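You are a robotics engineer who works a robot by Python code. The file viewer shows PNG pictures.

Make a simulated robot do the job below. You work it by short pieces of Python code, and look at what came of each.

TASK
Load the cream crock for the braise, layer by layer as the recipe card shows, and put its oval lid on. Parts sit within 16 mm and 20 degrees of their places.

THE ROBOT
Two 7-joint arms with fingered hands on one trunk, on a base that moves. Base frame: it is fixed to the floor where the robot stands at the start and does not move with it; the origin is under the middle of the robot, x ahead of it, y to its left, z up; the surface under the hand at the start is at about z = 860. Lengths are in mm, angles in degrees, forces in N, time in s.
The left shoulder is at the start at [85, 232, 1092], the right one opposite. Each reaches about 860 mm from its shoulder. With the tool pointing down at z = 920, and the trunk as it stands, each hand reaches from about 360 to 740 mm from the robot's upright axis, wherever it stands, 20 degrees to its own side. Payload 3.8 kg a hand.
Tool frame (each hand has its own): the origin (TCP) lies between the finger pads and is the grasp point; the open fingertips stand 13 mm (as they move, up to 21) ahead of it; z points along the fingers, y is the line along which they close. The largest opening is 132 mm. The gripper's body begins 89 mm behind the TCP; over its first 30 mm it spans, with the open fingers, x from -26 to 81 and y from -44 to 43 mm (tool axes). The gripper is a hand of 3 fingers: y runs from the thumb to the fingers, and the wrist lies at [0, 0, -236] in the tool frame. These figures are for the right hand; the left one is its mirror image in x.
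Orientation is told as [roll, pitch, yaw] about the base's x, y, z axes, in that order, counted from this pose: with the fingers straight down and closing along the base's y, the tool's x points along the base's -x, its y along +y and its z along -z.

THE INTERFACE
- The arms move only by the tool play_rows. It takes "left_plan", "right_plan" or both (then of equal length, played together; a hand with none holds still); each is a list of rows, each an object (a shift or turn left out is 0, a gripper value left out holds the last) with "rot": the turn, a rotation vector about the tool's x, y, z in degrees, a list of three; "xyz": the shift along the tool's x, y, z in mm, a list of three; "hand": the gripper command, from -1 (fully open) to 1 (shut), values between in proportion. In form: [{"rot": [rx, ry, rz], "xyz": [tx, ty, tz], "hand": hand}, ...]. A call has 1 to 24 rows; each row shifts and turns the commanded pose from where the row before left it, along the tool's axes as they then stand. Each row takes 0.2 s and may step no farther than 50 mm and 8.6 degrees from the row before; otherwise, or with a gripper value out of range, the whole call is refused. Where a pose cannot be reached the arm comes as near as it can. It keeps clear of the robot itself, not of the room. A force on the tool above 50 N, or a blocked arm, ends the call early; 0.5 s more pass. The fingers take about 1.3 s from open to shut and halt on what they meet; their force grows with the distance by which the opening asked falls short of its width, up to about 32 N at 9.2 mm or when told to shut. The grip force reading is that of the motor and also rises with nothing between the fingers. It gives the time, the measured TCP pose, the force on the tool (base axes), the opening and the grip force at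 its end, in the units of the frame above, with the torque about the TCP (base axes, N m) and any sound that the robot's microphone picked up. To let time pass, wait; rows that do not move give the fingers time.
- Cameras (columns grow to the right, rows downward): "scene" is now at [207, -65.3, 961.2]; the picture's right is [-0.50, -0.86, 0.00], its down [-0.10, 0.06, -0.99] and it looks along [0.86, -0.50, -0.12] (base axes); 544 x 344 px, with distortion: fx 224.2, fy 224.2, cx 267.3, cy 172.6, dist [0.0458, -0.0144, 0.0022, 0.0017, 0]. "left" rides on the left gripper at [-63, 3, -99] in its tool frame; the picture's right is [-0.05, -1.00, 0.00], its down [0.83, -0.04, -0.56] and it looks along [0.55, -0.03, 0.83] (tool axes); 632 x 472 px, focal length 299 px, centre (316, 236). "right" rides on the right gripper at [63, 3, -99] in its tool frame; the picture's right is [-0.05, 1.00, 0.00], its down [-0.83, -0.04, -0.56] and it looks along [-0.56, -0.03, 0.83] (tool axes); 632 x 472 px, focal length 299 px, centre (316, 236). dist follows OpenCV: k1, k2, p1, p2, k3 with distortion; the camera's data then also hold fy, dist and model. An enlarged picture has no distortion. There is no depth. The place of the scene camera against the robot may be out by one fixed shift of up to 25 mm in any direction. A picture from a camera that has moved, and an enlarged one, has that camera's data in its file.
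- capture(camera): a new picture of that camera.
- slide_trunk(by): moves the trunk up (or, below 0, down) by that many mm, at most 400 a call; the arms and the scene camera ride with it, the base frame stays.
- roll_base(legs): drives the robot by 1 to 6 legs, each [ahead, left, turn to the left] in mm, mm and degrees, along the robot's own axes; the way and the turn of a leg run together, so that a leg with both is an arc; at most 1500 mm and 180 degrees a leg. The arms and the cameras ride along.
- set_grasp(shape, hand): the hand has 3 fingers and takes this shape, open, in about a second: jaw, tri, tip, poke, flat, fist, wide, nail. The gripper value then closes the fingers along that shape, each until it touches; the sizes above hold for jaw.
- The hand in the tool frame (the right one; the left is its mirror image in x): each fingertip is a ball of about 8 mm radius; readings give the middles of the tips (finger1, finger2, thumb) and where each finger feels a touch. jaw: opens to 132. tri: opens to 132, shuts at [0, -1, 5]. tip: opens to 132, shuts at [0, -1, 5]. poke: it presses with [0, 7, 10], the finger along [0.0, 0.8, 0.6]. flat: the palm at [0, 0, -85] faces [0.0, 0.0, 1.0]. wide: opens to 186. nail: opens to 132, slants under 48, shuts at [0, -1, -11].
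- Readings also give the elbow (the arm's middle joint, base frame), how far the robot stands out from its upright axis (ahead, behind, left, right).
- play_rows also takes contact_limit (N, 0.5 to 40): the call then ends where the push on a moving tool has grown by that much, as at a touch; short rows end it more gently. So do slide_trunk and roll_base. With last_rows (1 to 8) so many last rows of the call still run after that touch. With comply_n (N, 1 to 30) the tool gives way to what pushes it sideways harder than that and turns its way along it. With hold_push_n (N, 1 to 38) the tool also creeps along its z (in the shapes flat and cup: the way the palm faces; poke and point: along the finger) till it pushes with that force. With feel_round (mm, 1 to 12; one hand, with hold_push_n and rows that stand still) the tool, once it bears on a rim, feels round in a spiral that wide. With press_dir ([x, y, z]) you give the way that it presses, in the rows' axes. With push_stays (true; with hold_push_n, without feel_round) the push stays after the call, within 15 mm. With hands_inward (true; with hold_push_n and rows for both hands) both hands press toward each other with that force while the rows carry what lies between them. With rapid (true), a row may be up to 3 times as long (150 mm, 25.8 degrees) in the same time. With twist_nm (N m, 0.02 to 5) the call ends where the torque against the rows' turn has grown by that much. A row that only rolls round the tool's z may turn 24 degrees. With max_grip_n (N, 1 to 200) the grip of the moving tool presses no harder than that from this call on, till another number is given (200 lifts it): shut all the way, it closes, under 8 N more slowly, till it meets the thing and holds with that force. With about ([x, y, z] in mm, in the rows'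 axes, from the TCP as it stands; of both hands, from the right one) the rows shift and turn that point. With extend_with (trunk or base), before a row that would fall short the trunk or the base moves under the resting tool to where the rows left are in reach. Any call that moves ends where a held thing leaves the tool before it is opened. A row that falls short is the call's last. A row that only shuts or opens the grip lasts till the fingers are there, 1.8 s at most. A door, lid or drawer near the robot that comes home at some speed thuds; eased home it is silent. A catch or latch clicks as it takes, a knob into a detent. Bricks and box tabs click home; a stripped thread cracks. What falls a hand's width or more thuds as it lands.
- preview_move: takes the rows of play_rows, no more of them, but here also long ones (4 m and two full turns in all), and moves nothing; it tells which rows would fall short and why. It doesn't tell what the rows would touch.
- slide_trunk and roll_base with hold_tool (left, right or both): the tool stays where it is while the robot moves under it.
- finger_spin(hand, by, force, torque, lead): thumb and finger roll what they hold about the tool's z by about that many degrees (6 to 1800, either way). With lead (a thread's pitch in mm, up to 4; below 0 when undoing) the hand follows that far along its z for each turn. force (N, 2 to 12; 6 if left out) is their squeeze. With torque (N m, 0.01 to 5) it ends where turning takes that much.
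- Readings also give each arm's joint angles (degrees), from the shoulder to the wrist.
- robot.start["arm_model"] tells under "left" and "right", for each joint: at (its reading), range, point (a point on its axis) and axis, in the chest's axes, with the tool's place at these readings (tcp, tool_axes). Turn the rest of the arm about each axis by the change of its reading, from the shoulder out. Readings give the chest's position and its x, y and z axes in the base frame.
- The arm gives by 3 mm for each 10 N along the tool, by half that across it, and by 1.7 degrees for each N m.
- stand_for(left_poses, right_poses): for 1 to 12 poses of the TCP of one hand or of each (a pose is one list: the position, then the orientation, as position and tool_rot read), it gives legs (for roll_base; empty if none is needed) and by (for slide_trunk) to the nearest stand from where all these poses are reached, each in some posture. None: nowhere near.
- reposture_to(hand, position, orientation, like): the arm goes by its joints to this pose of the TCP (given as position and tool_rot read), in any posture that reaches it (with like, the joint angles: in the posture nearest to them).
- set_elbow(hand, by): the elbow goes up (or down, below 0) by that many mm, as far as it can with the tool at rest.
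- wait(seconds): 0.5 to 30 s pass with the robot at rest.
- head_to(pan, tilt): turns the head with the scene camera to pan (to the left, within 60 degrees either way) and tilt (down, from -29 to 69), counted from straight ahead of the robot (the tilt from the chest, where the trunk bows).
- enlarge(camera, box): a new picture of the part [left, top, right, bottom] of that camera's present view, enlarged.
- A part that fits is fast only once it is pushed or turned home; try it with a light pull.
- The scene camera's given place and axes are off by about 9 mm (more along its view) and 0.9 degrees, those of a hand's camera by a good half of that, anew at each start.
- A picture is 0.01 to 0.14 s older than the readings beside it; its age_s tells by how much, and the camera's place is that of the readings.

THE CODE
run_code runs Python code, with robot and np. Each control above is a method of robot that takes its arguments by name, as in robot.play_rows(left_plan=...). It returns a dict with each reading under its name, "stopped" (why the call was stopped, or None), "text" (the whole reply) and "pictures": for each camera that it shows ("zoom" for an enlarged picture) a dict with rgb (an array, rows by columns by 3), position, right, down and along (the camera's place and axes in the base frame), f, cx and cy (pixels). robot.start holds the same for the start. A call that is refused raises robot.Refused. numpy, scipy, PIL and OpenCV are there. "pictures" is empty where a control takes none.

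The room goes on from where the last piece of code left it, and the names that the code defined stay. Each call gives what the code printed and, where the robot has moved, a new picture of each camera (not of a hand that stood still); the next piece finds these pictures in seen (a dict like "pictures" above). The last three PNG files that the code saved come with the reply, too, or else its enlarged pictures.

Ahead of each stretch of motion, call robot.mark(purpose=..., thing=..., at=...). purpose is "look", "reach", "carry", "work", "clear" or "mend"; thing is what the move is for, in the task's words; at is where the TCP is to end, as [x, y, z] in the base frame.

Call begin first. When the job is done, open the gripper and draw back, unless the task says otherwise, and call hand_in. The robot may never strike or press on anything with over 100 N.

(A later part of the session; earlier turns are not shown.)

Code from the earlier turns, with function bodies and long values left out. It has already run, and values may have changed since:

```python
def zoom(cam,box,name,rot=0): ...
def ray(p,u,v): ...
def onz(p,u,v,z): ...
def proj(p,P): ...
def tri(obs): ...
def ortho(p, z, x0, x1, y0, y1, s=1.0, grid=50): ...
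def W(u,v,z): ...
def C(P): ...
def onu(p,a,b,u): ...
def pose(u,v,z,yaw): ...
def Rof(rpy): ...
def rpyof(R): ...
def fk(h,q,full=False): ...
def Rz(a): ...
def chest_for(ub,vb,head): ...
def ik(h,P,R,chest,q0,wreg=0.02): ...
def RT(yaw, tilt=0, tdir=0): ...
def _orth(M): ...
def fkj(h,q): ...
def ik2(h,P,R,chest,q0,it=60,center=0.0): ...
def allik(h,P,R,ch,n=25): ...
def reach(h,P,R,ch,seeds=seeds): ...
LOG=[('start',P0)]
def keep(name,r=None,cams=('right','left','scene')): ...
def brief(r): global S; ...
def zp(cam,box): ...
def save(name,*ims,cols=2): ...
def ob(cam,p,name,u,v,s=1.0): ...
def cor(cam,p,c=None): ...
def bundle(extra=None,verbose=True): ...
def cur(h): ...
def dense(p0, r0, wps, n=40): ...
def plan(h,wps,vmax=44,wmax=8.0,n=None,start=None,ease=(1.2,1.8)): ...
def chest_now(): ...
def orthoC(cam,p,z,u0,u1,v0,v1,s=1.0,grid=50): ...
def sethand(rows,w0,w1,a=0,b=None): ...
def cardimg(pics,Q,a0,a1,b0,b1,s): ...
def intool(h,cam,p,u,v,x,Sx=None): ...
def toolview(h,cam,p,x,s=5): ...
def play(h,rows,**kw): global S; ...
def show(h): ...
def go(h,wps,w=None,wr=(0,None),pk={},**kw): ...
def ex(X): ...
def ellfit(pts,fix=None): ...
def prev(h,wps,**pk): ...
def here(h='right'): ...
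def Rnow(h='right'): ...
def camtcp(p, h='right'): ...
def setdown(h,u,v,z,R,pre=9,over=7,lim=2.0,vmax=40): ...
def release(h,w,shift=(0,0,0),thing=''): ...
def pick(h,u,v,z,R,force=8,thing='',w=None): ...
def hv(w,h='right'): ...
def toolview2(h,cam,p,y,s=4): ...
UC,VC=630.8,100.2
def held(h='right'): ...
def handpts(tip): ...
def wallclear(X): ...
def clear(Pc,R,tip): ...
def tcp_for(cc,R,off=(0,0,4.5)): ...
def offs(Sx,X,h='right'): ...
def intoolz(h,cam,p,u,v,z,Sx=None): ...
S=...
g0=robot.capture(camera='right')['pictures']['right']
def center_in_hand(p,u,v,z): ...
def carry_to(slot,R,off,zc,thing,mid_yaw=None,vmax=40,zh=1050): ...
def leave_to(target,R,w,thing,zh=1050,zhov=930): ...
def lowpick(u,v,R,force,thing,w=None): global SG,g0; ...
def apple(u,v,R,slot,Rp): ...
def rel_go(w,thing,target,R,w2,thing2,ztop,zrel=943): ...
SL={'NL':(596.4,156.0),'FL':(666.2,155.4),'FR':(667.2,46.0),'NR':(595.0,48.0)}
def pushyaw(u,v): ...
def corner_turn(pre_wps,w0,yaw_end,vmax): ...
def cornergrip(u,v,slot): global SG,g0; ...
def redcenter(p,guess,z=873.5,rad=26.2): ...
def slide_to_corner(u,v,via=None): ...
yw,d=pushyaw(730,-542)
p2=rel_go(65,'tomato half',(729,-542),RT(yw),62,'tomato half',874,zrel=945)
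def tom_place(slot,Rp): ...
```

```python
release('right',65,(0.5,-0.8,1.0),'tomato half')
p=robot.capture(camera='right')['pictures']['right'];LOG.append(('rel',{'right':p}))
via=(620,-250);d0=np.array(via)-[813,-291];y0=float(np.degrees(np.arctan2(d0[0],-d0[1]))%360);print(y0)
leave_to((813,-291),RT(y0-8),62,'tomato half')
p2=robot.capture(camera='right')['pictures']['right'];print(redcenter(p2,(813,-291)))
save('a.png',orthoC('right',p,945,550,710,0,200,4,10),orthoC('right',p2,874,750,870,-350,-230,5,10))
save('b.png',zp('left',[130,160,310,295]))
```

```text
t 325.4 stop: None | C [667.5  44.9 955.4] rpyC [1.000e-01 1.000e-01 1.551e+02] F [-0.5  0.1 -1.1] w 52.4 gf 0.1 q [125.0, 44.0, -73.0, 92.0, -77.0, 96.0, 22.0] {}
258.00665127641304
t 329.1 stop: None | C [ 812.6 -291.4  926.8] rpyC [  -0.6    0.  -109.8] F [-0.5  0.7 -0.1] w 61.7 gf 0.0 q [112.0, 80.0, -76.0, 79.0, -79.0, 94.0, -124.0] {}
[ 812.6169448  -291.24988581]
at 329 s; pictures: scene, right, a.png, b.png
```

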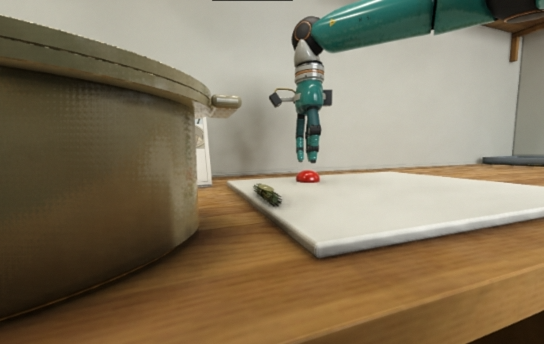

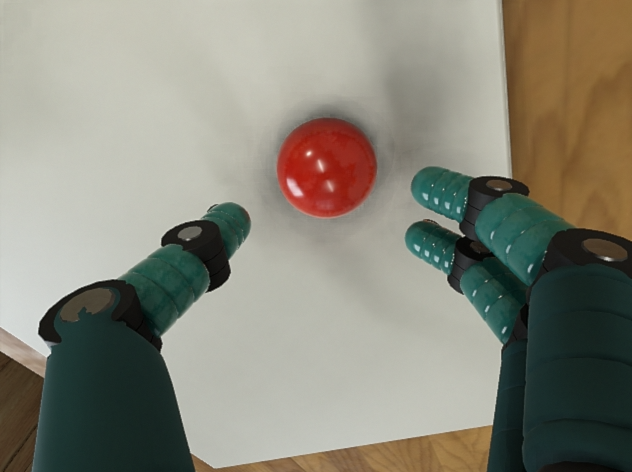

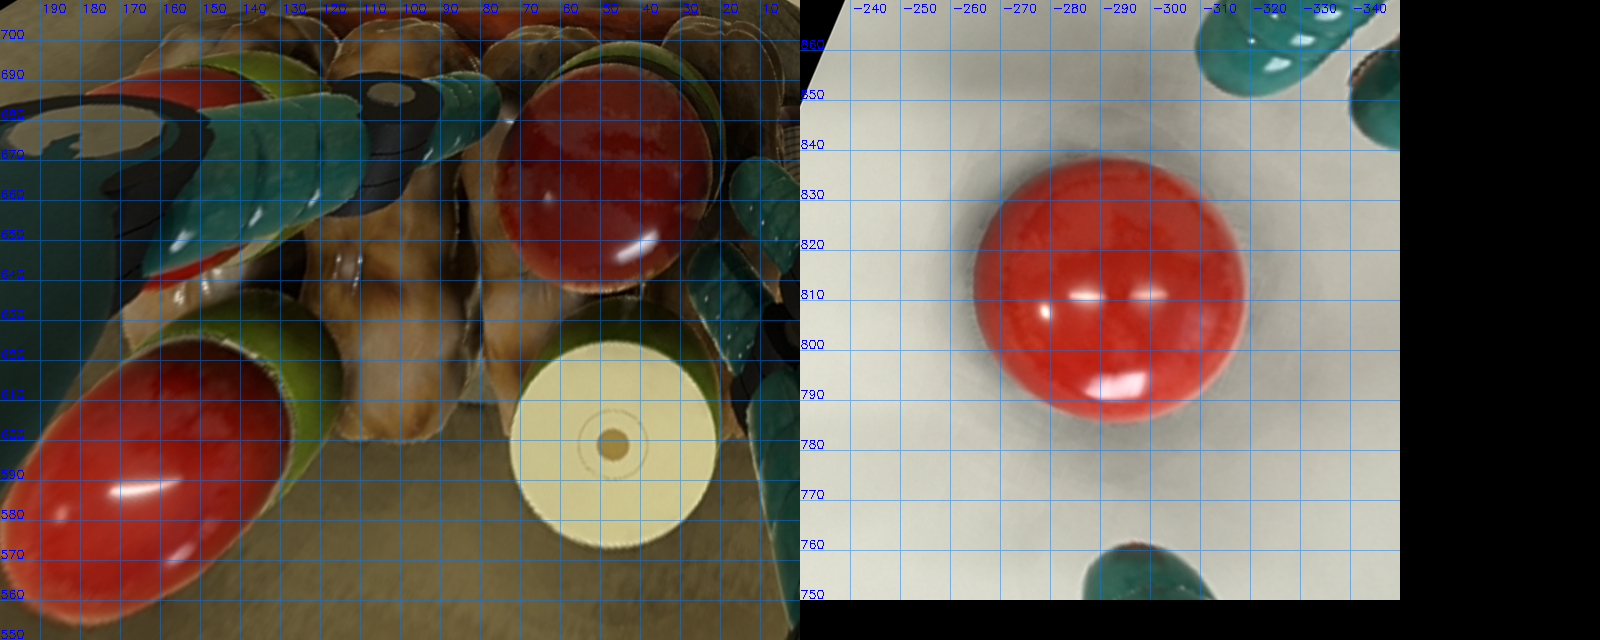

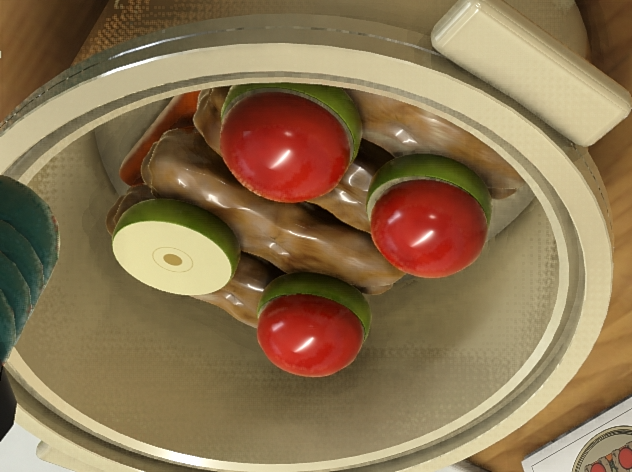

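```python
tc=slide_to_corner(812.4,-291.3,via=(640,-235))
print('elbow',C(S['right_elbow']))
```

```text
t 330.2 stop: None | C [ 812.9 -292.4  890.8] rpyC [ 5.000e-01 -1.000e-01 -1.082e+02] F [-0.1  0.5  0.2] w 61.7 gf 0.0 q [108.0, 81.0, -77.0, 82.0, -81.0, 89.0, -125.0] {}
t 334.0 stop: None | C [ 541.8 -142.9  890.7] rpyC [ 1.000e-01 -1.000e-01 -1.478e+02] F [ 0.4 -0.  -0.6] w 50.8 gf 0.1 q [115.0, 80.0, -74.0, 142.0, -78.0, 84.0, -24.0] {}
tomato [ 540.15040984 -146.20549335]
t 336.6 stop: None | C [ 535.3 -139.1  887.2] rpyC [ -0.3  -0.4 124.7] F [ 0.  -0.5 -0.1] w 58.7 gf 0.0 q [120.0, 80.0, -80.0, 143.0, -77.0, 81.0, 65.0] {}
tomato [ 535.82292066 -139.96249172]
elbow [ 553.07163063 -436.90716564 1162.6       ]
at 337 s; pictures: scene, right, a.png
```

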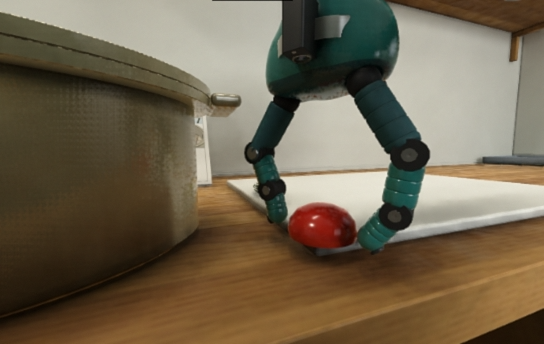

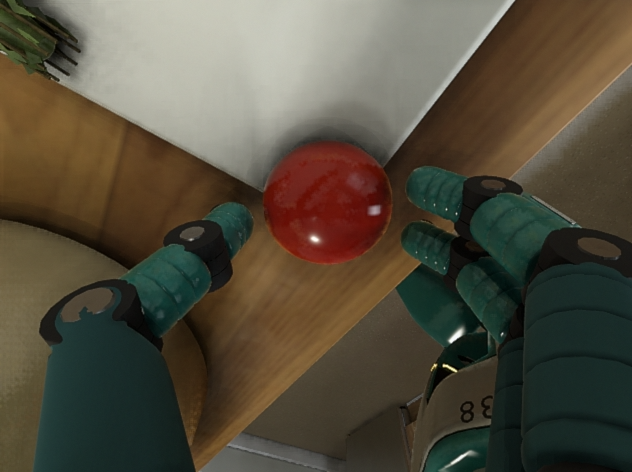

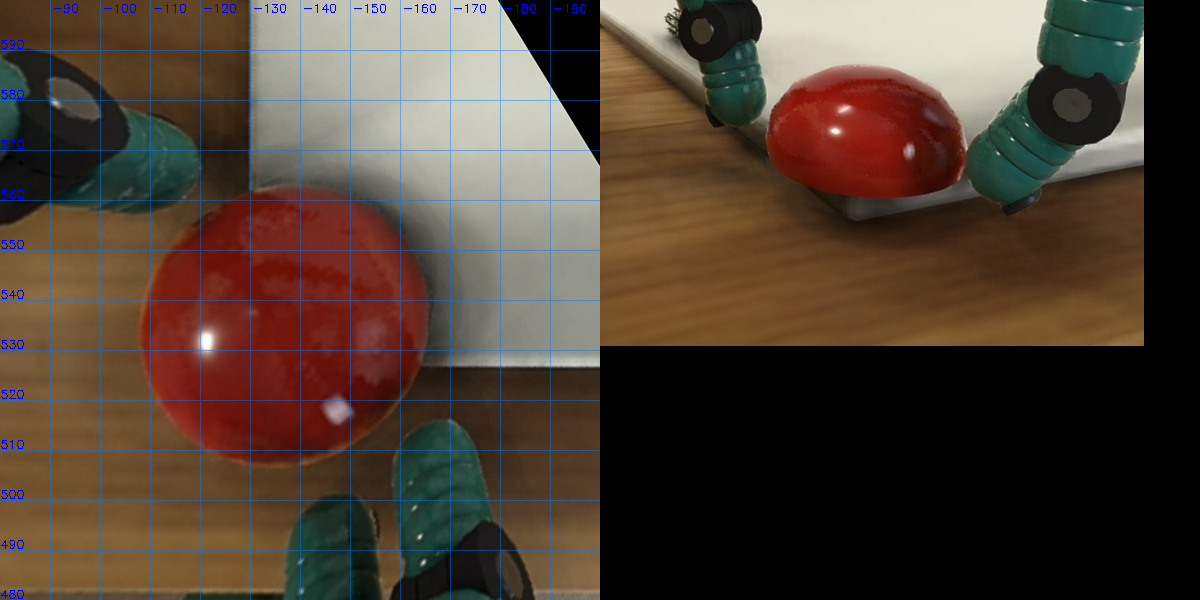

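```python
print(S['chest position'],S['trunk travel left (down, up)'],C(seen['scene']['position']))
if cornergrip(535.8,-138.8,'NR'): tom_place('NR',RT(203))
```

```text
[195.3, -104.8, 1070.2] [-373.0, 109.0] [394.08069931 -55.73663457 956.5       ]
t 337.4 stop: None | C [ 534.6 -140.4  878.9] rpyC [  0.3   0.  124.6] F [ 0.2 -0.  -0.5] w 58.7 gf 0.2 q [119.0, 80.0, -80.0, 143.0, -79.0, 81.0, 65.0] {}
t 338.9 stop: None | C [ 534.8 -140.6  878.8] rpyC [  0.3   0.  124.6] F [-0.2  0.3  0.4] w 44.0 gf 4.9 q [119.0, 80.0, -80.0, 143.0, -79.0, 81.0, 65.0] {'right_touch': [[9.4, 23.4, 4.3], [-8.1, 22.0, 3.8], [0.8, -26.2, 2.6]]}
  tips [[12.1, 29.5, 5.0], [-11.5, 28.5, 4.6], [0.7, -33.2, 4.6]] [0.08, 0.36, 0.09]
t 340.0 stop: None | C [ 539.2 -141.8  901.9] rpyC [ 3.000e-01 -1.000e-01  1.246e+02] F [0.6 0.  0.1] w 44.2 gf 5.3 q [121.0, 81.0, -78.0, 142.0, -74.0, 83.0, 63.0] {'right_touch': [[9.1, 23.7, 3.8], [-7.7, 22.4, 4.1], [2.3, -26.3, 3.0]]}
[[12.1, 29.5, 5.0], [-11.5, 28.5, 4.6], [0.7, -33.2, 4.6]]
yc -0.7500000000000024
t 343.7 stop: None | C [592.4  45.8 975. ] rpyC [   0.     0.2 -157.1] F [-0.4 -1.   0.1] w 44.0 gf 4.9 q [127.0, 45.0, -70.0, 105.0, -73.0, 96.0, -12.0] {'right_touch': [[9.1, 23.9, 4.0], [-8.2, 22.4, 4.9], [0.9, -26.2, 3.0]]}
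elbow [ 619.92951027 -247.79187295 1172.5       ]
t 345.7 stop: stopped in row 6 (right hand): the force on the tool changed by as much as was asked; the commanded pose now lies on the row's line, as far along as the tool got | C [596.1  46.9 953.8] rpyC [   0.     0.2 -157.1] F [-0.3 -0.4  1.2] w 44.2 gf 4.8 q [125.0, 44.0, -71.0, 106.0, -75.0, 94.0, -12.0] {'right_touch': [[8.5, 23.6, 3.8], [-9.2, 22.9, 5.6], [1.4, -26.4, 2.7]]}
at 346 s; pictures: scene, right, b.png
```

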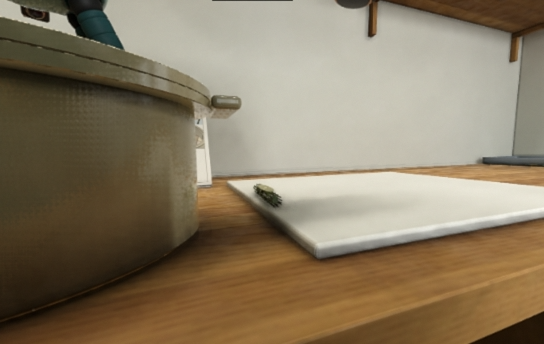

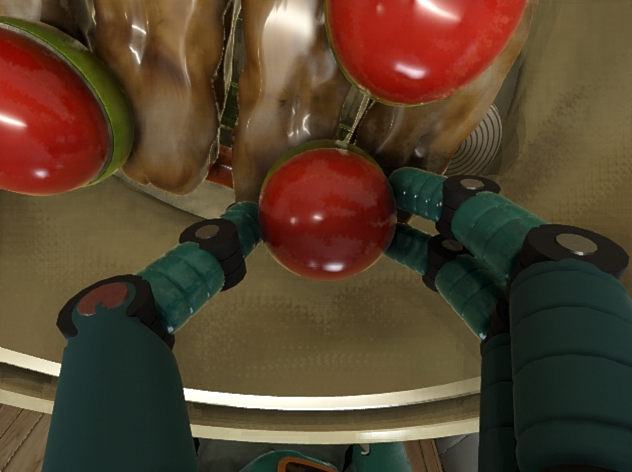

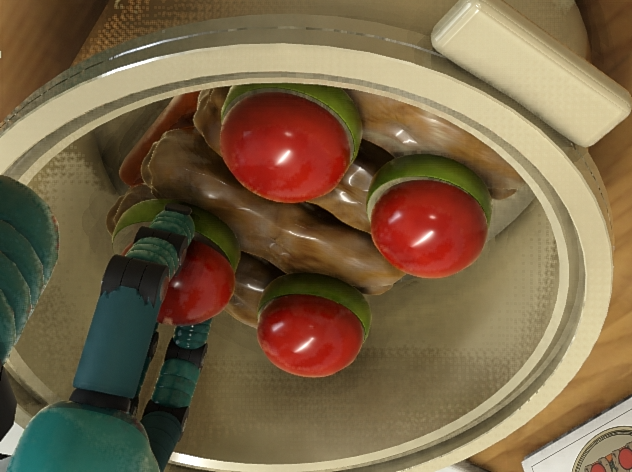

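```python
play('right',[{'xyz':(Rnow().T@W(-1,0,0.7)).round(2).tolist()}]) if False else None
release('right',64,(0,0,0),'tomato half')
p=robot.capture(camera='right')['pictures']['right'];LOG.append(('rel',{'right':p}))
c=here();Rg=RT(86)
wps=[(W(c[0],c[1],c[2]+35),Rnow(),15),(W(c[0]+15,c[1]+5,1055),RT(190),40),(W(680,-146,1060),RT(105),40),(W(682,-147,945),Rg)]
if prev('right',wps+[(W(682,-147,884),Rg)]):
    robot.mark(purpose='reach',thing='herb bundle',at=list(W(682,-147,886)))
    go('right',wps,w=120,wr=(5,13),pk=dict(ease=(2.5,1.8)));print(S['right_fingertips'])
p2=robot.capture(camera='right')['pictures']['right']
save('a.png',orthoC('right',p2,881,610,750,-200,-90,6,10),zp('right',[220,100,440,264]))
save('b.png',zp('left',[130,160,310,295]))
```

```text
t 346.9 stop: None | C [596.1  47.  953.5] rpyC [   0.     0.2 -157.1] F [-0.4 -0.6  0.1] w 63.6 gf 0.0 q [125.0, 44.0, -71.0, 106.0, -75.0, 94.0, -12.0] {}
t 351.0 stop: None | C [ 682.5 -145.7  944.5] rpyC [ 0.2  0.5 86.4] F [-0.6 -0.5  0.5] w 118.2 gf 0.1 q [125.0, 77.0, -83.0, 111.0, -72.0, 89.0, 75.0] {}
[[12.5, 68.0, 4.8], [-11.9, 67.6, 5.4], [-0.2, -68.8, 4.0]]
at 351 s; pictures: scene, right, a.png, b.png
```

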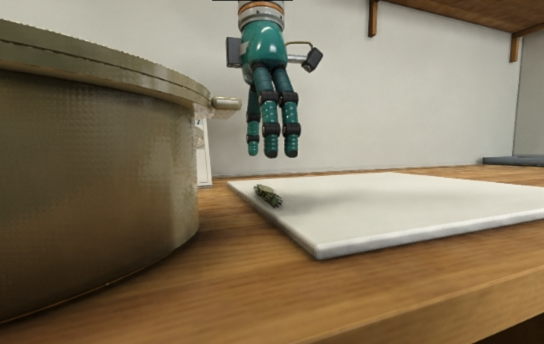

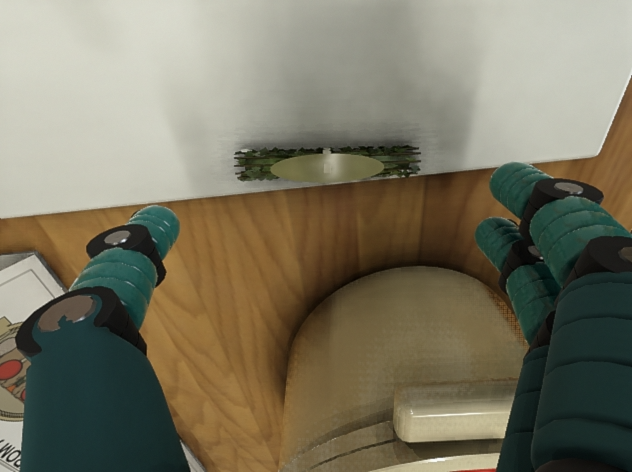

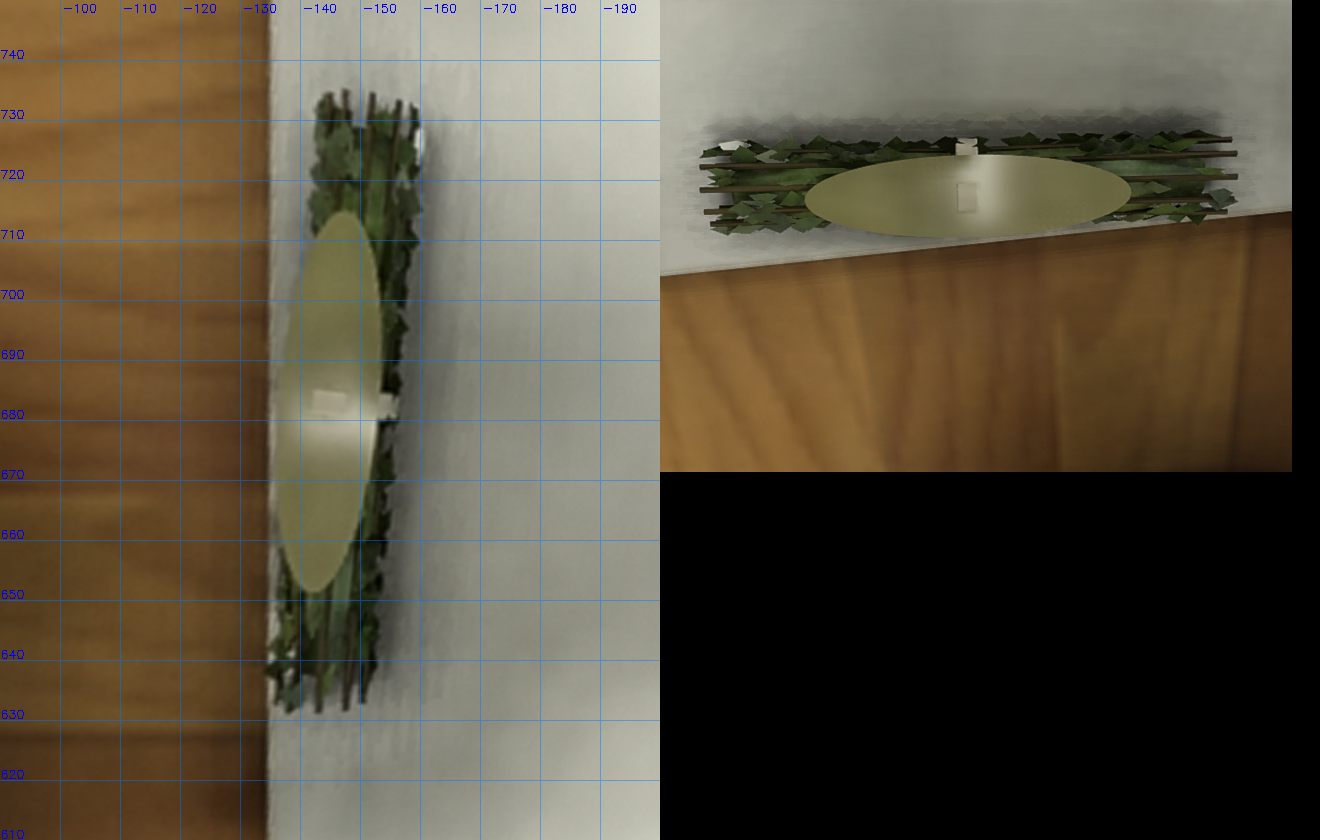

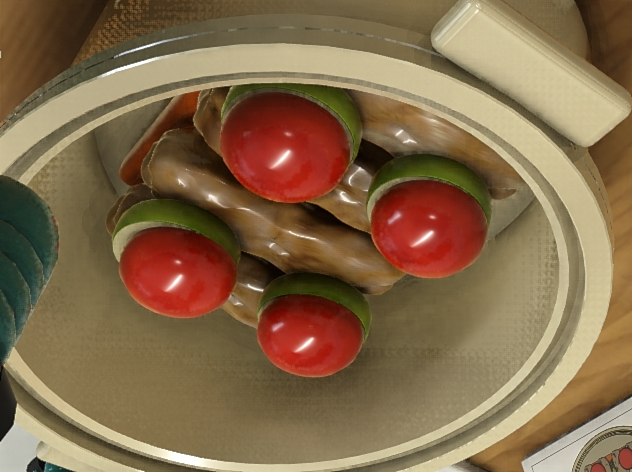

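```python
LOG.append(('hoverH',dict(seen)))
Rg=RT(85.2)
ok=lowpick(683,-146.7,Rg,4,'herb bundle')
if ok:
    robot.mark(purpose='carry',thing='herb bundle',at=list(W(UC,101.5,938)))
    c=here();go('right',[(W(c[0],c[1]-4,c[2]+20),Rnow())],pk=dict(vmax=8));print(S['right_fingertips'])
save('a.png',g0,zp('scene',[220,130,330,215]))
```

```text
t 352.4 stop: None | C [ 683.9 -148.2  892.7] rpyC [ 0.1  0.  84.7] F [ 0.3 -0.3 -0.1] w 118.2 gf 0.1 q [120.0, 77.0, -85.0, 114.0, -78.0, 83.0, 78.0] {}
t 353.8 stop: stopped in row 3 (right hand): the force on the tool changed by as much as was asked; the commanded pose now lies on the row's line, as far along as the tool got | C [ 682.6 -146.9  885.3] rpyC [ 0.   0.  85.3] F [ 0.8 -1.   1.6] w 118.5 gf 0.2 q [119.0, 76.0, -85.0, 114.0, -79.0, 82.0, 78.0] {'right_touch': [None, None, [-1.4, -69.4, 12.7]]}
t 354.7 stop: None | C [ 682.4 -146.8  885.8] rpyC [ 0.2 -0.1 85.3] F [-0.9  0.3  1.8] w 100.9 gf 0.1 q [119.0, 76.0, -85.0, 114.0, -78.0, 82.0, 77.0] {'right_touch': [[12.1, 60.9, 12.4], [-9.1, 61.3, 13.5], [1.3, -65.9, 12.9]]}
  tips [[11.9, 57.9, 5.2], [-11.9, 57.2, 5.3], [0.6, -61.2, 3.9]] [-0.45, 0.35, 1.73]
t 356.0 stop: None | C [ 682.5 -150.6  903.8] rpyC [ 0.1 -0.1 85.3] F [-0.2 -0.5 -0.3] w 82.6 gf 4.1 q [120.0, 78.0, -84.0, 114.0, -77.0, 85.0, 77.0] {'right_touch': [[7.7, 50.6, 7.7], [-7.0, 51.3, 6.4], [0.6, -47.1, 1.0]]}
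[[12.4, 47.2, 5.6], [-12.0, 48.8, 4.6], [0.1, -53.9, 4.1]]
at 356 s; pictures: scene, right, a.png
```

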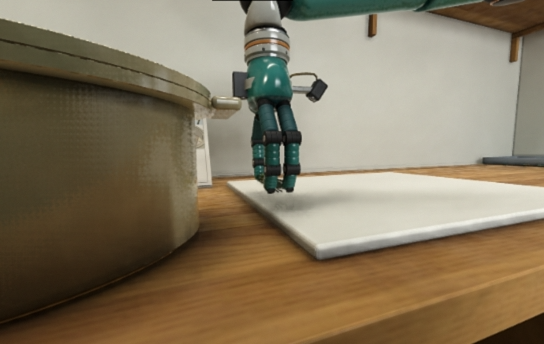

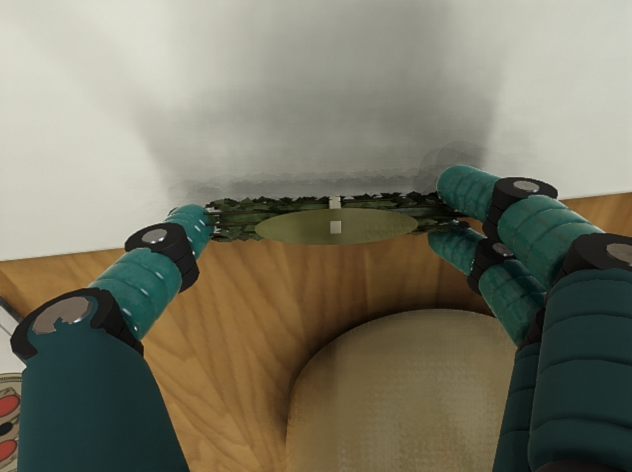

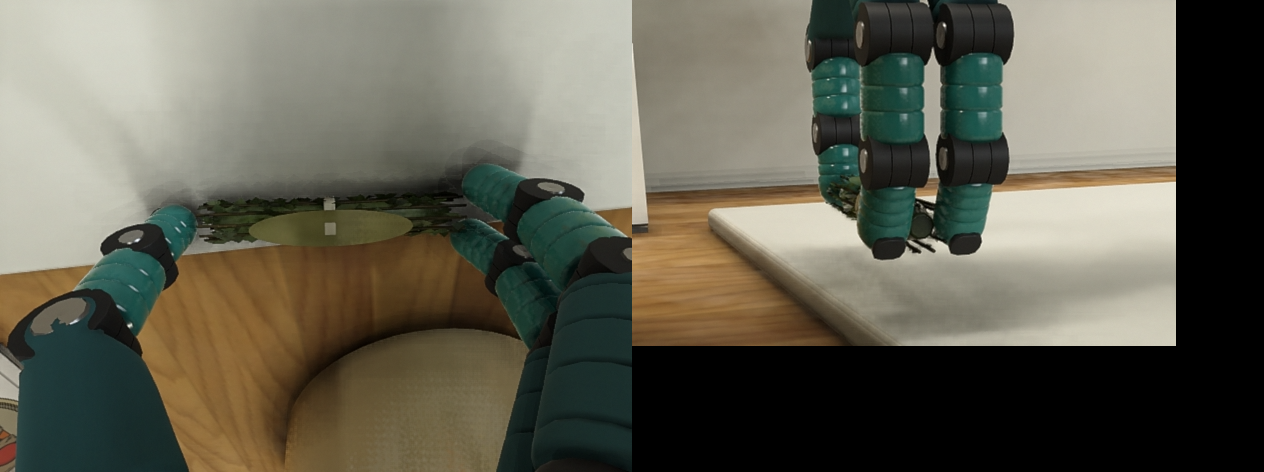

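```python
robot.mark(purpose='mend',thing='herb bundle',at=list(W(683,-151,886)))
c=here();go('right',[(W(c[0],c[1],886.3),Rnow())],pk=dict(vmax=6),w=None)
play('right',[{'hand':hv(116)}]);print(S['right_fingertips'])
p2=robot.capture(camera='right')['pictures']['right']
save('a.png',orthoC('right',p2,879.5,600,760,-200,-90,5,10),zp('scene',[220,150,330,235]))
```

```text
t 357.3 stop: None | C [ 683.  -151.6  886.2] rpyC [ 0.1 -0.1 85.3] F [-0.1 -0.  -0.5] w 81.7 gf 4.1 q [118.0, 77.0, -84.0, 114.0, -78.0, 83.0, 77.0] {'right_touch': [[8.6, 50.8, 6.4], [-7.8, 50.8, 6.0], [0.1, -47.1, 1.6]]}
t 359.0 stop: None | C [ 683.1 -151.8  886.4] rpyC [ 0.  -0.2 85.3] F [0.  0.4 0.5] w 121.3 gf 0.0 q [118.0, 77.0, -84.0, 114.0, -78.0, 83.0, 77.0] {'right_touch': [[7.8, 71.2, 2.8], [-8.1, 71.1, 3.3], None]}
[[12.3, 70.9, 4.8], [-11.9, 71.0, 5.2], [0.5, -68.1, 3.9]]
at 360 s; pictures: scene, right, a.png
```

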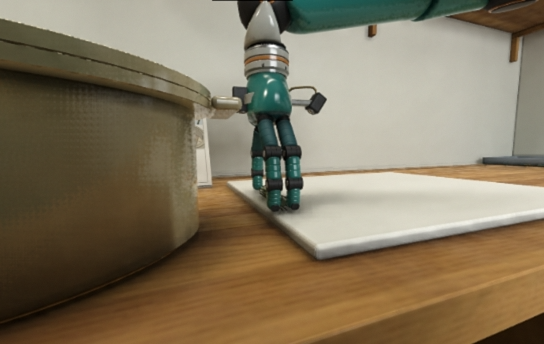

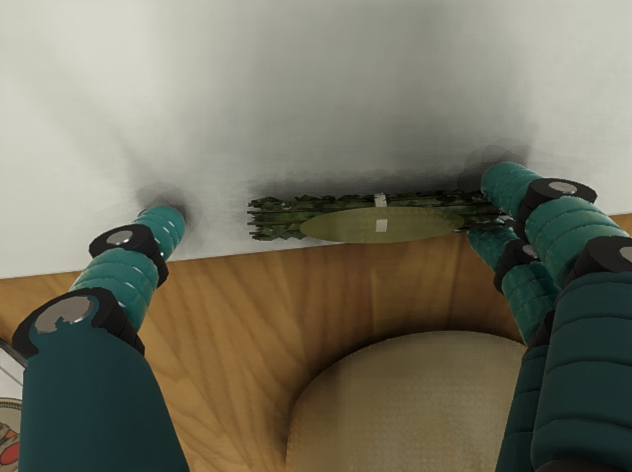

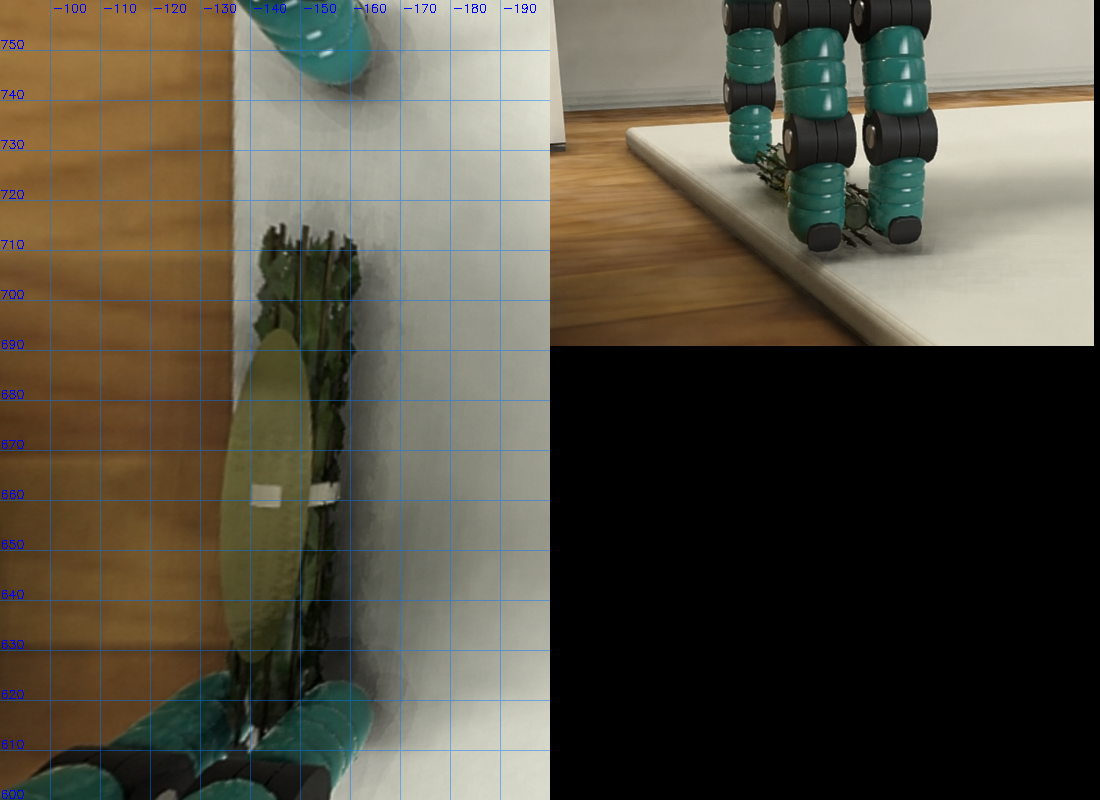

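```python
c=here()
go('right',[(W(c[0]+20,c[1]-22,885),Rnow())],pk=dict(vmax=8),w=186)
play('right',[{'hand':-1.0}]);print(S['right_fingertips'])
p2=robot.capture(camera='right')['pictures']['right']
save('a.png',orthoC('right',p2,879.5,580,780,-230,-100,4,10),zp('scene',[220,150,350,235]))
```

```text
t 361.3 stop: None | C [ 701.7 -172.7  884.2] rpyC [ 0.1 -0.2 85.3] F [-0.5 -0.9 -0.3] w 184.7 gf 0.1 q [117.0, 79.0, -84.0, 110.0, -79.0, 83.0, 72.0] {'right_touch': [[7.8, 108.0, -19.9], [-8.6, 107.8, -19.2], None]}
t 362.2 stop: None | C [ 701.6 -172.4  884.1] rpyC [ 0.  -0.2 85.3] F [ 0.4 -0.4 -0.1] w 185.4 gf 0.0 q [117.0, 79.0, -84.0, 110.0, -79.0, 83.0, 72.0] {'right_touch': [[7.8, 102.9, -14.5], [-7.8, 102.8, -15.6], None]}
[[12.4, 103.4, -12.6], [-12.4, 105.2, -15.4], [-0.2, -101.4, -15.1]]
at 363 s; pictures: scene, right, a.png
```

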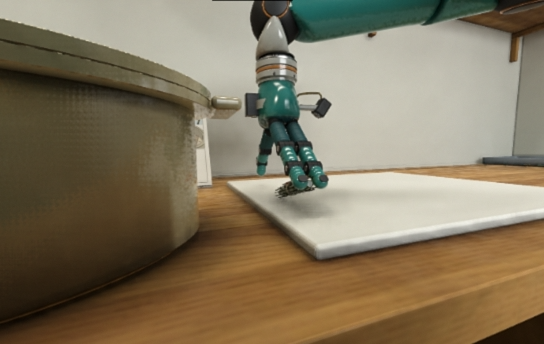

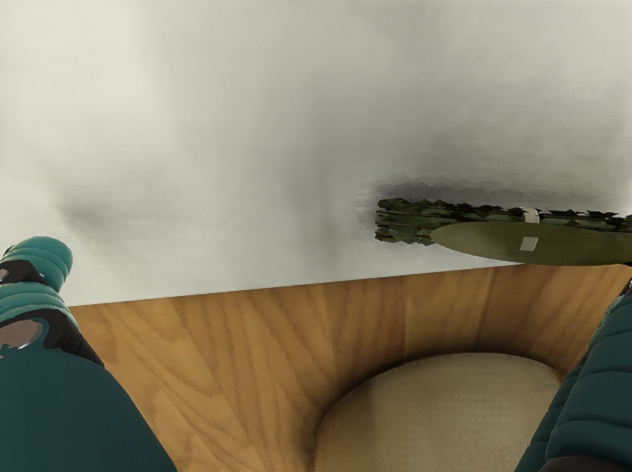

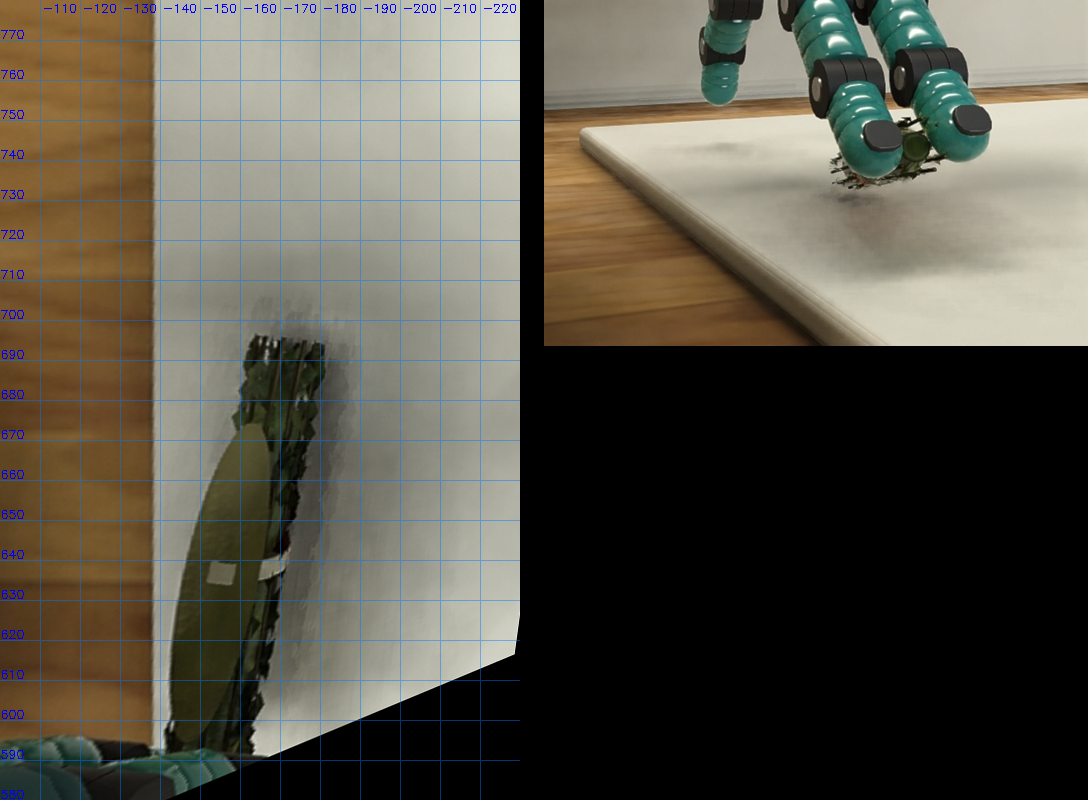

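```python
c=here()
go('right',[(W(c[0],c[1]-10,866.5),Rnow())],pk=dict(vmax=5,ease=(0,0)),contact_limit=3)
print(S['right_fingertips'])
for k in range(2):
    S=robot.wait(seconds=3);print(S.get('right_touch'),S['right_fingertips'])
    if not S.get('right_touch'): break
p2=robot.capture(camera='right')['pictures']['right']
save('a.png',orthoC('right',p2,879.5,580,780,-240,-110,4,10),zp('scene',[240,160,350,245]))
```

```text
t 364.7 stop: None | C [ 703.4 -182.6  866.6] rpyC [ 0.1 -0.2 85.3] F [-0.2 -0.5  0.4] w 185.4 gf 0.0 q [115.0, 80.0, -85.0, 111.0, -80.0, 81.0, 71.0] {'right_touch': [[7.9, 110.8, -23.1], [-7.8, 111.4, -23.7], None]}
[[12.9, 112.6, -21.5], [-11.9, 113.1, -23.4], [-0.2, -101.4, -15.1]]
[[8.6, 111.3, -23.3], [-7.9, 110.9, -24.0], None] [[12.9, 112.6, -21.5], [-11.9, 113.1, -23.4], [-0.2, -101.4, -15.1]]
[[8.2, 111.5, -23.4], [-7.7, 111.0, -23.9], None] [[12.9, 112.6, -21.5], [-11.9, 113.1, -23.4], [-0.2, -101.4, -15.1]]
at 371 s; pictures: scene, right, a.png
```

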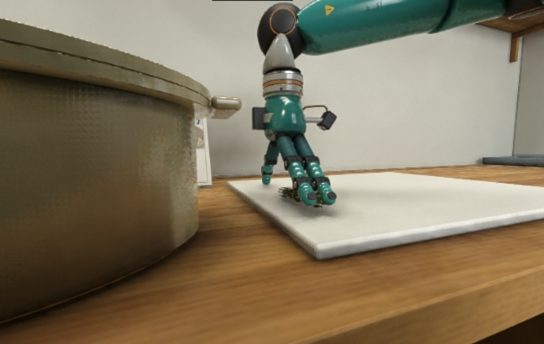

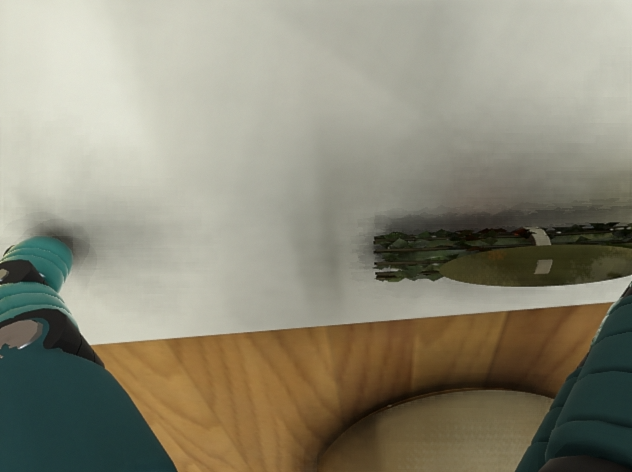

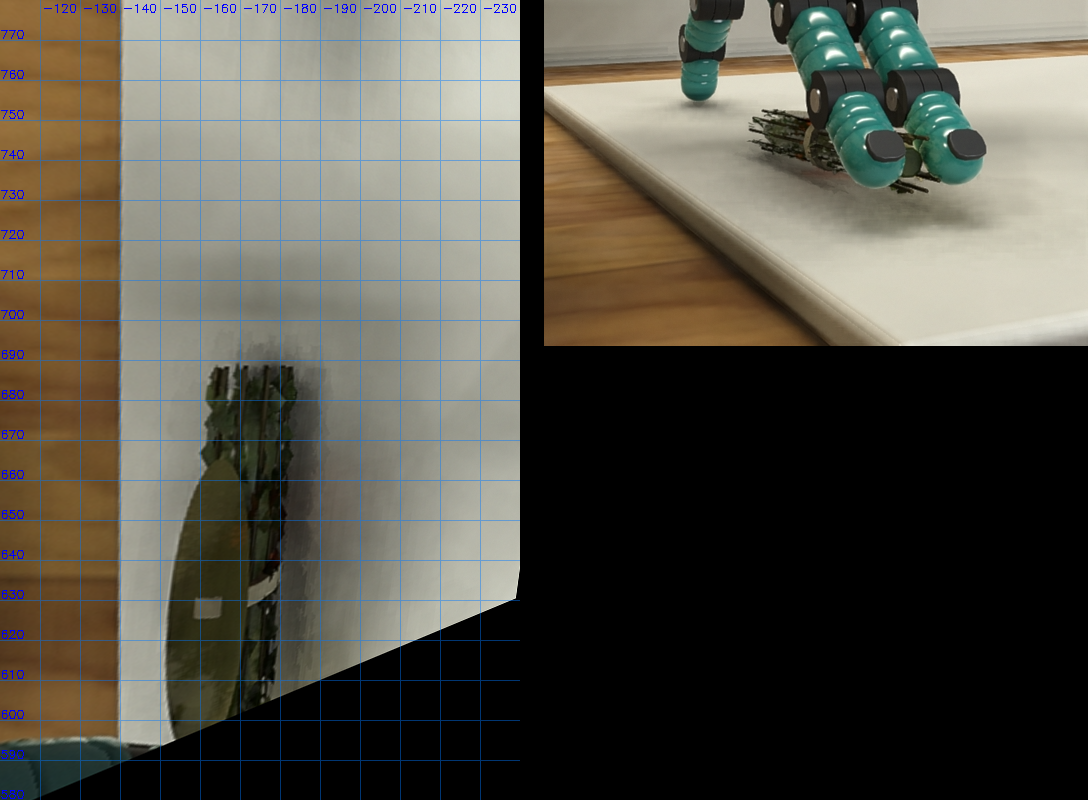

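```python
from PIL import Image
pr=robot.capture(camera='right')['pictures']['right']
ps=robot.capture(camera='scene')['pictures']['scene']
pl=robot.capture(camera='left')['pictures']['left']
Image.fromarray(pr['rgb']).resize((1264,944),Image.LANCZOS).save('a_right.png')
Image.fromarray(ps['rgb']).resize((1088,688),Image.LANCZOS).save('a_scene.png')
Image.fromarray(pl['rgb']).resize((1264,944),Image.LANCZOS).save('a_left.png')
```

```text
at 371 s; pictures: a_right.png, a_scene.png, a_left.png
```

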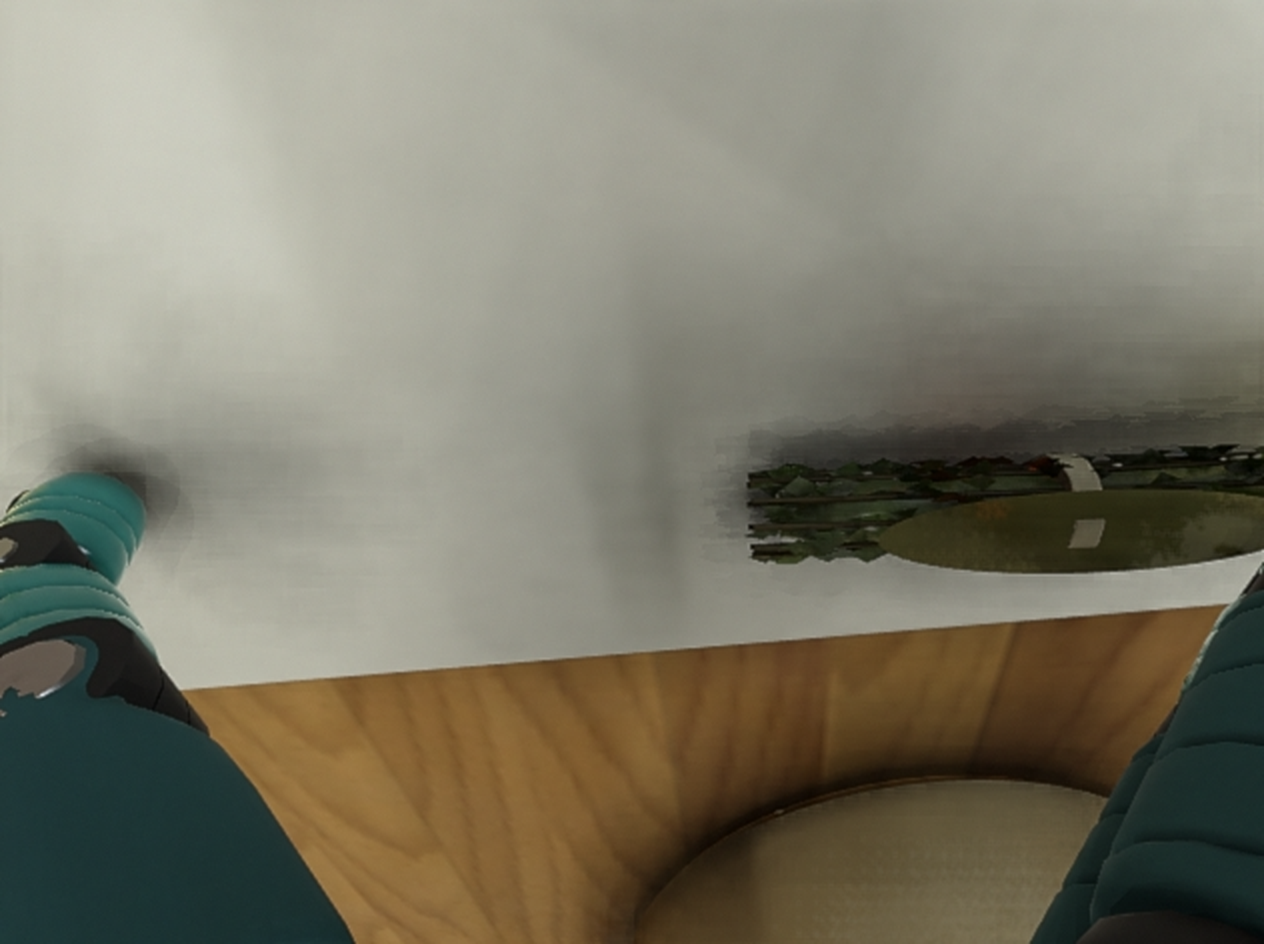

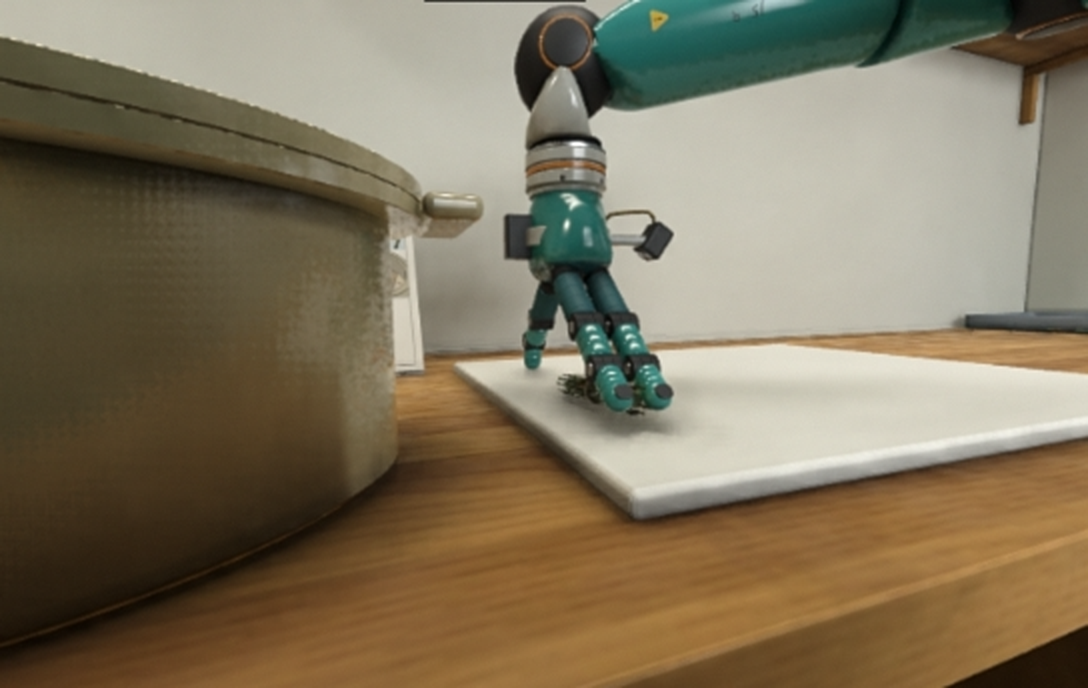

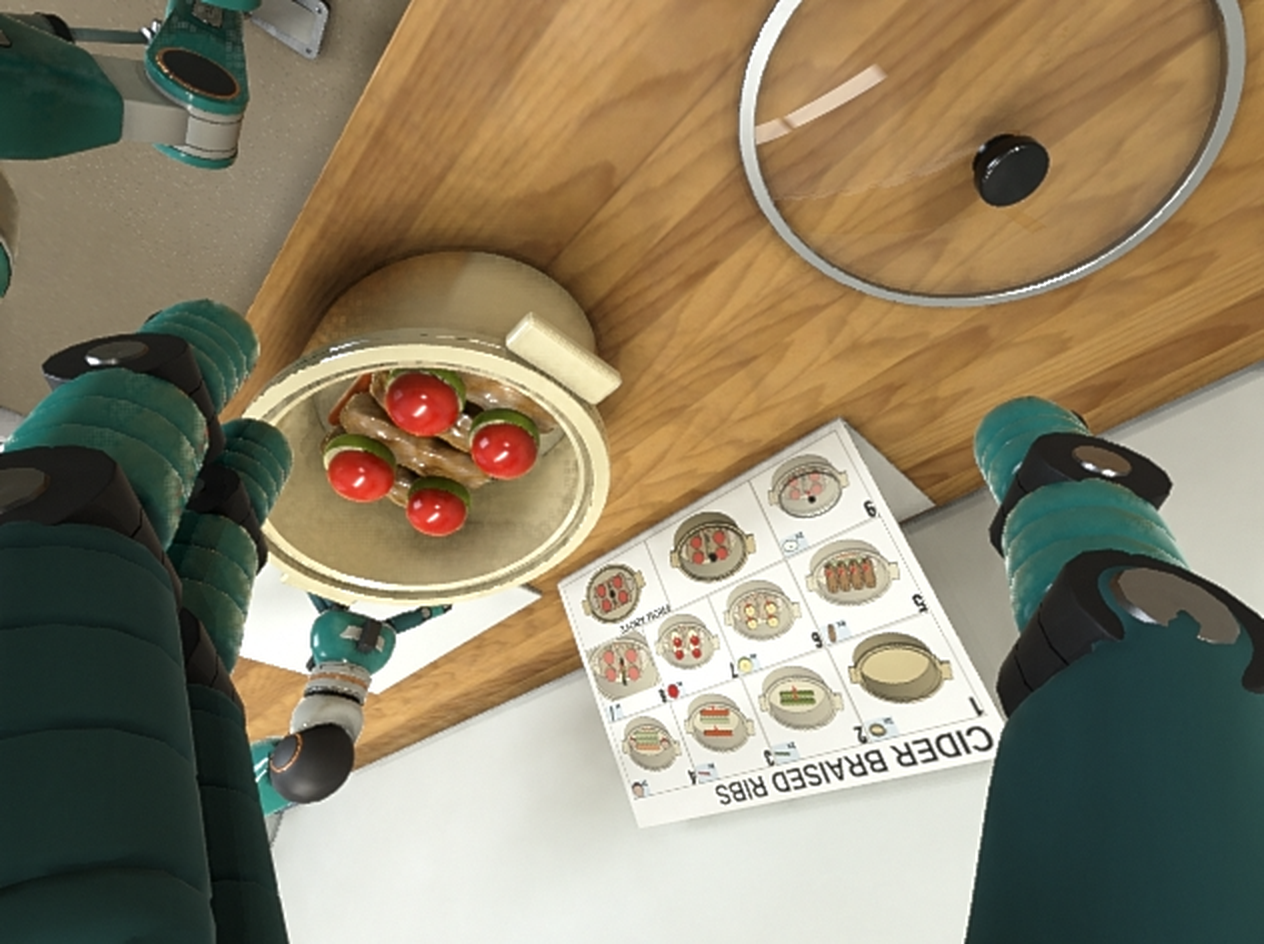

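```python
z1=zp('scene',[250,160,360,230])
z2=zp('right',[340,180,632,330])
z3=zp('left',[270,200,510,420])
save('z1.png',z1);save('z2.png',z2);save('z3.png',z3['rgb'][::-1,::-1])
```

```text
at 371 s; pictures: z1.png, z2.png, z3.png
```

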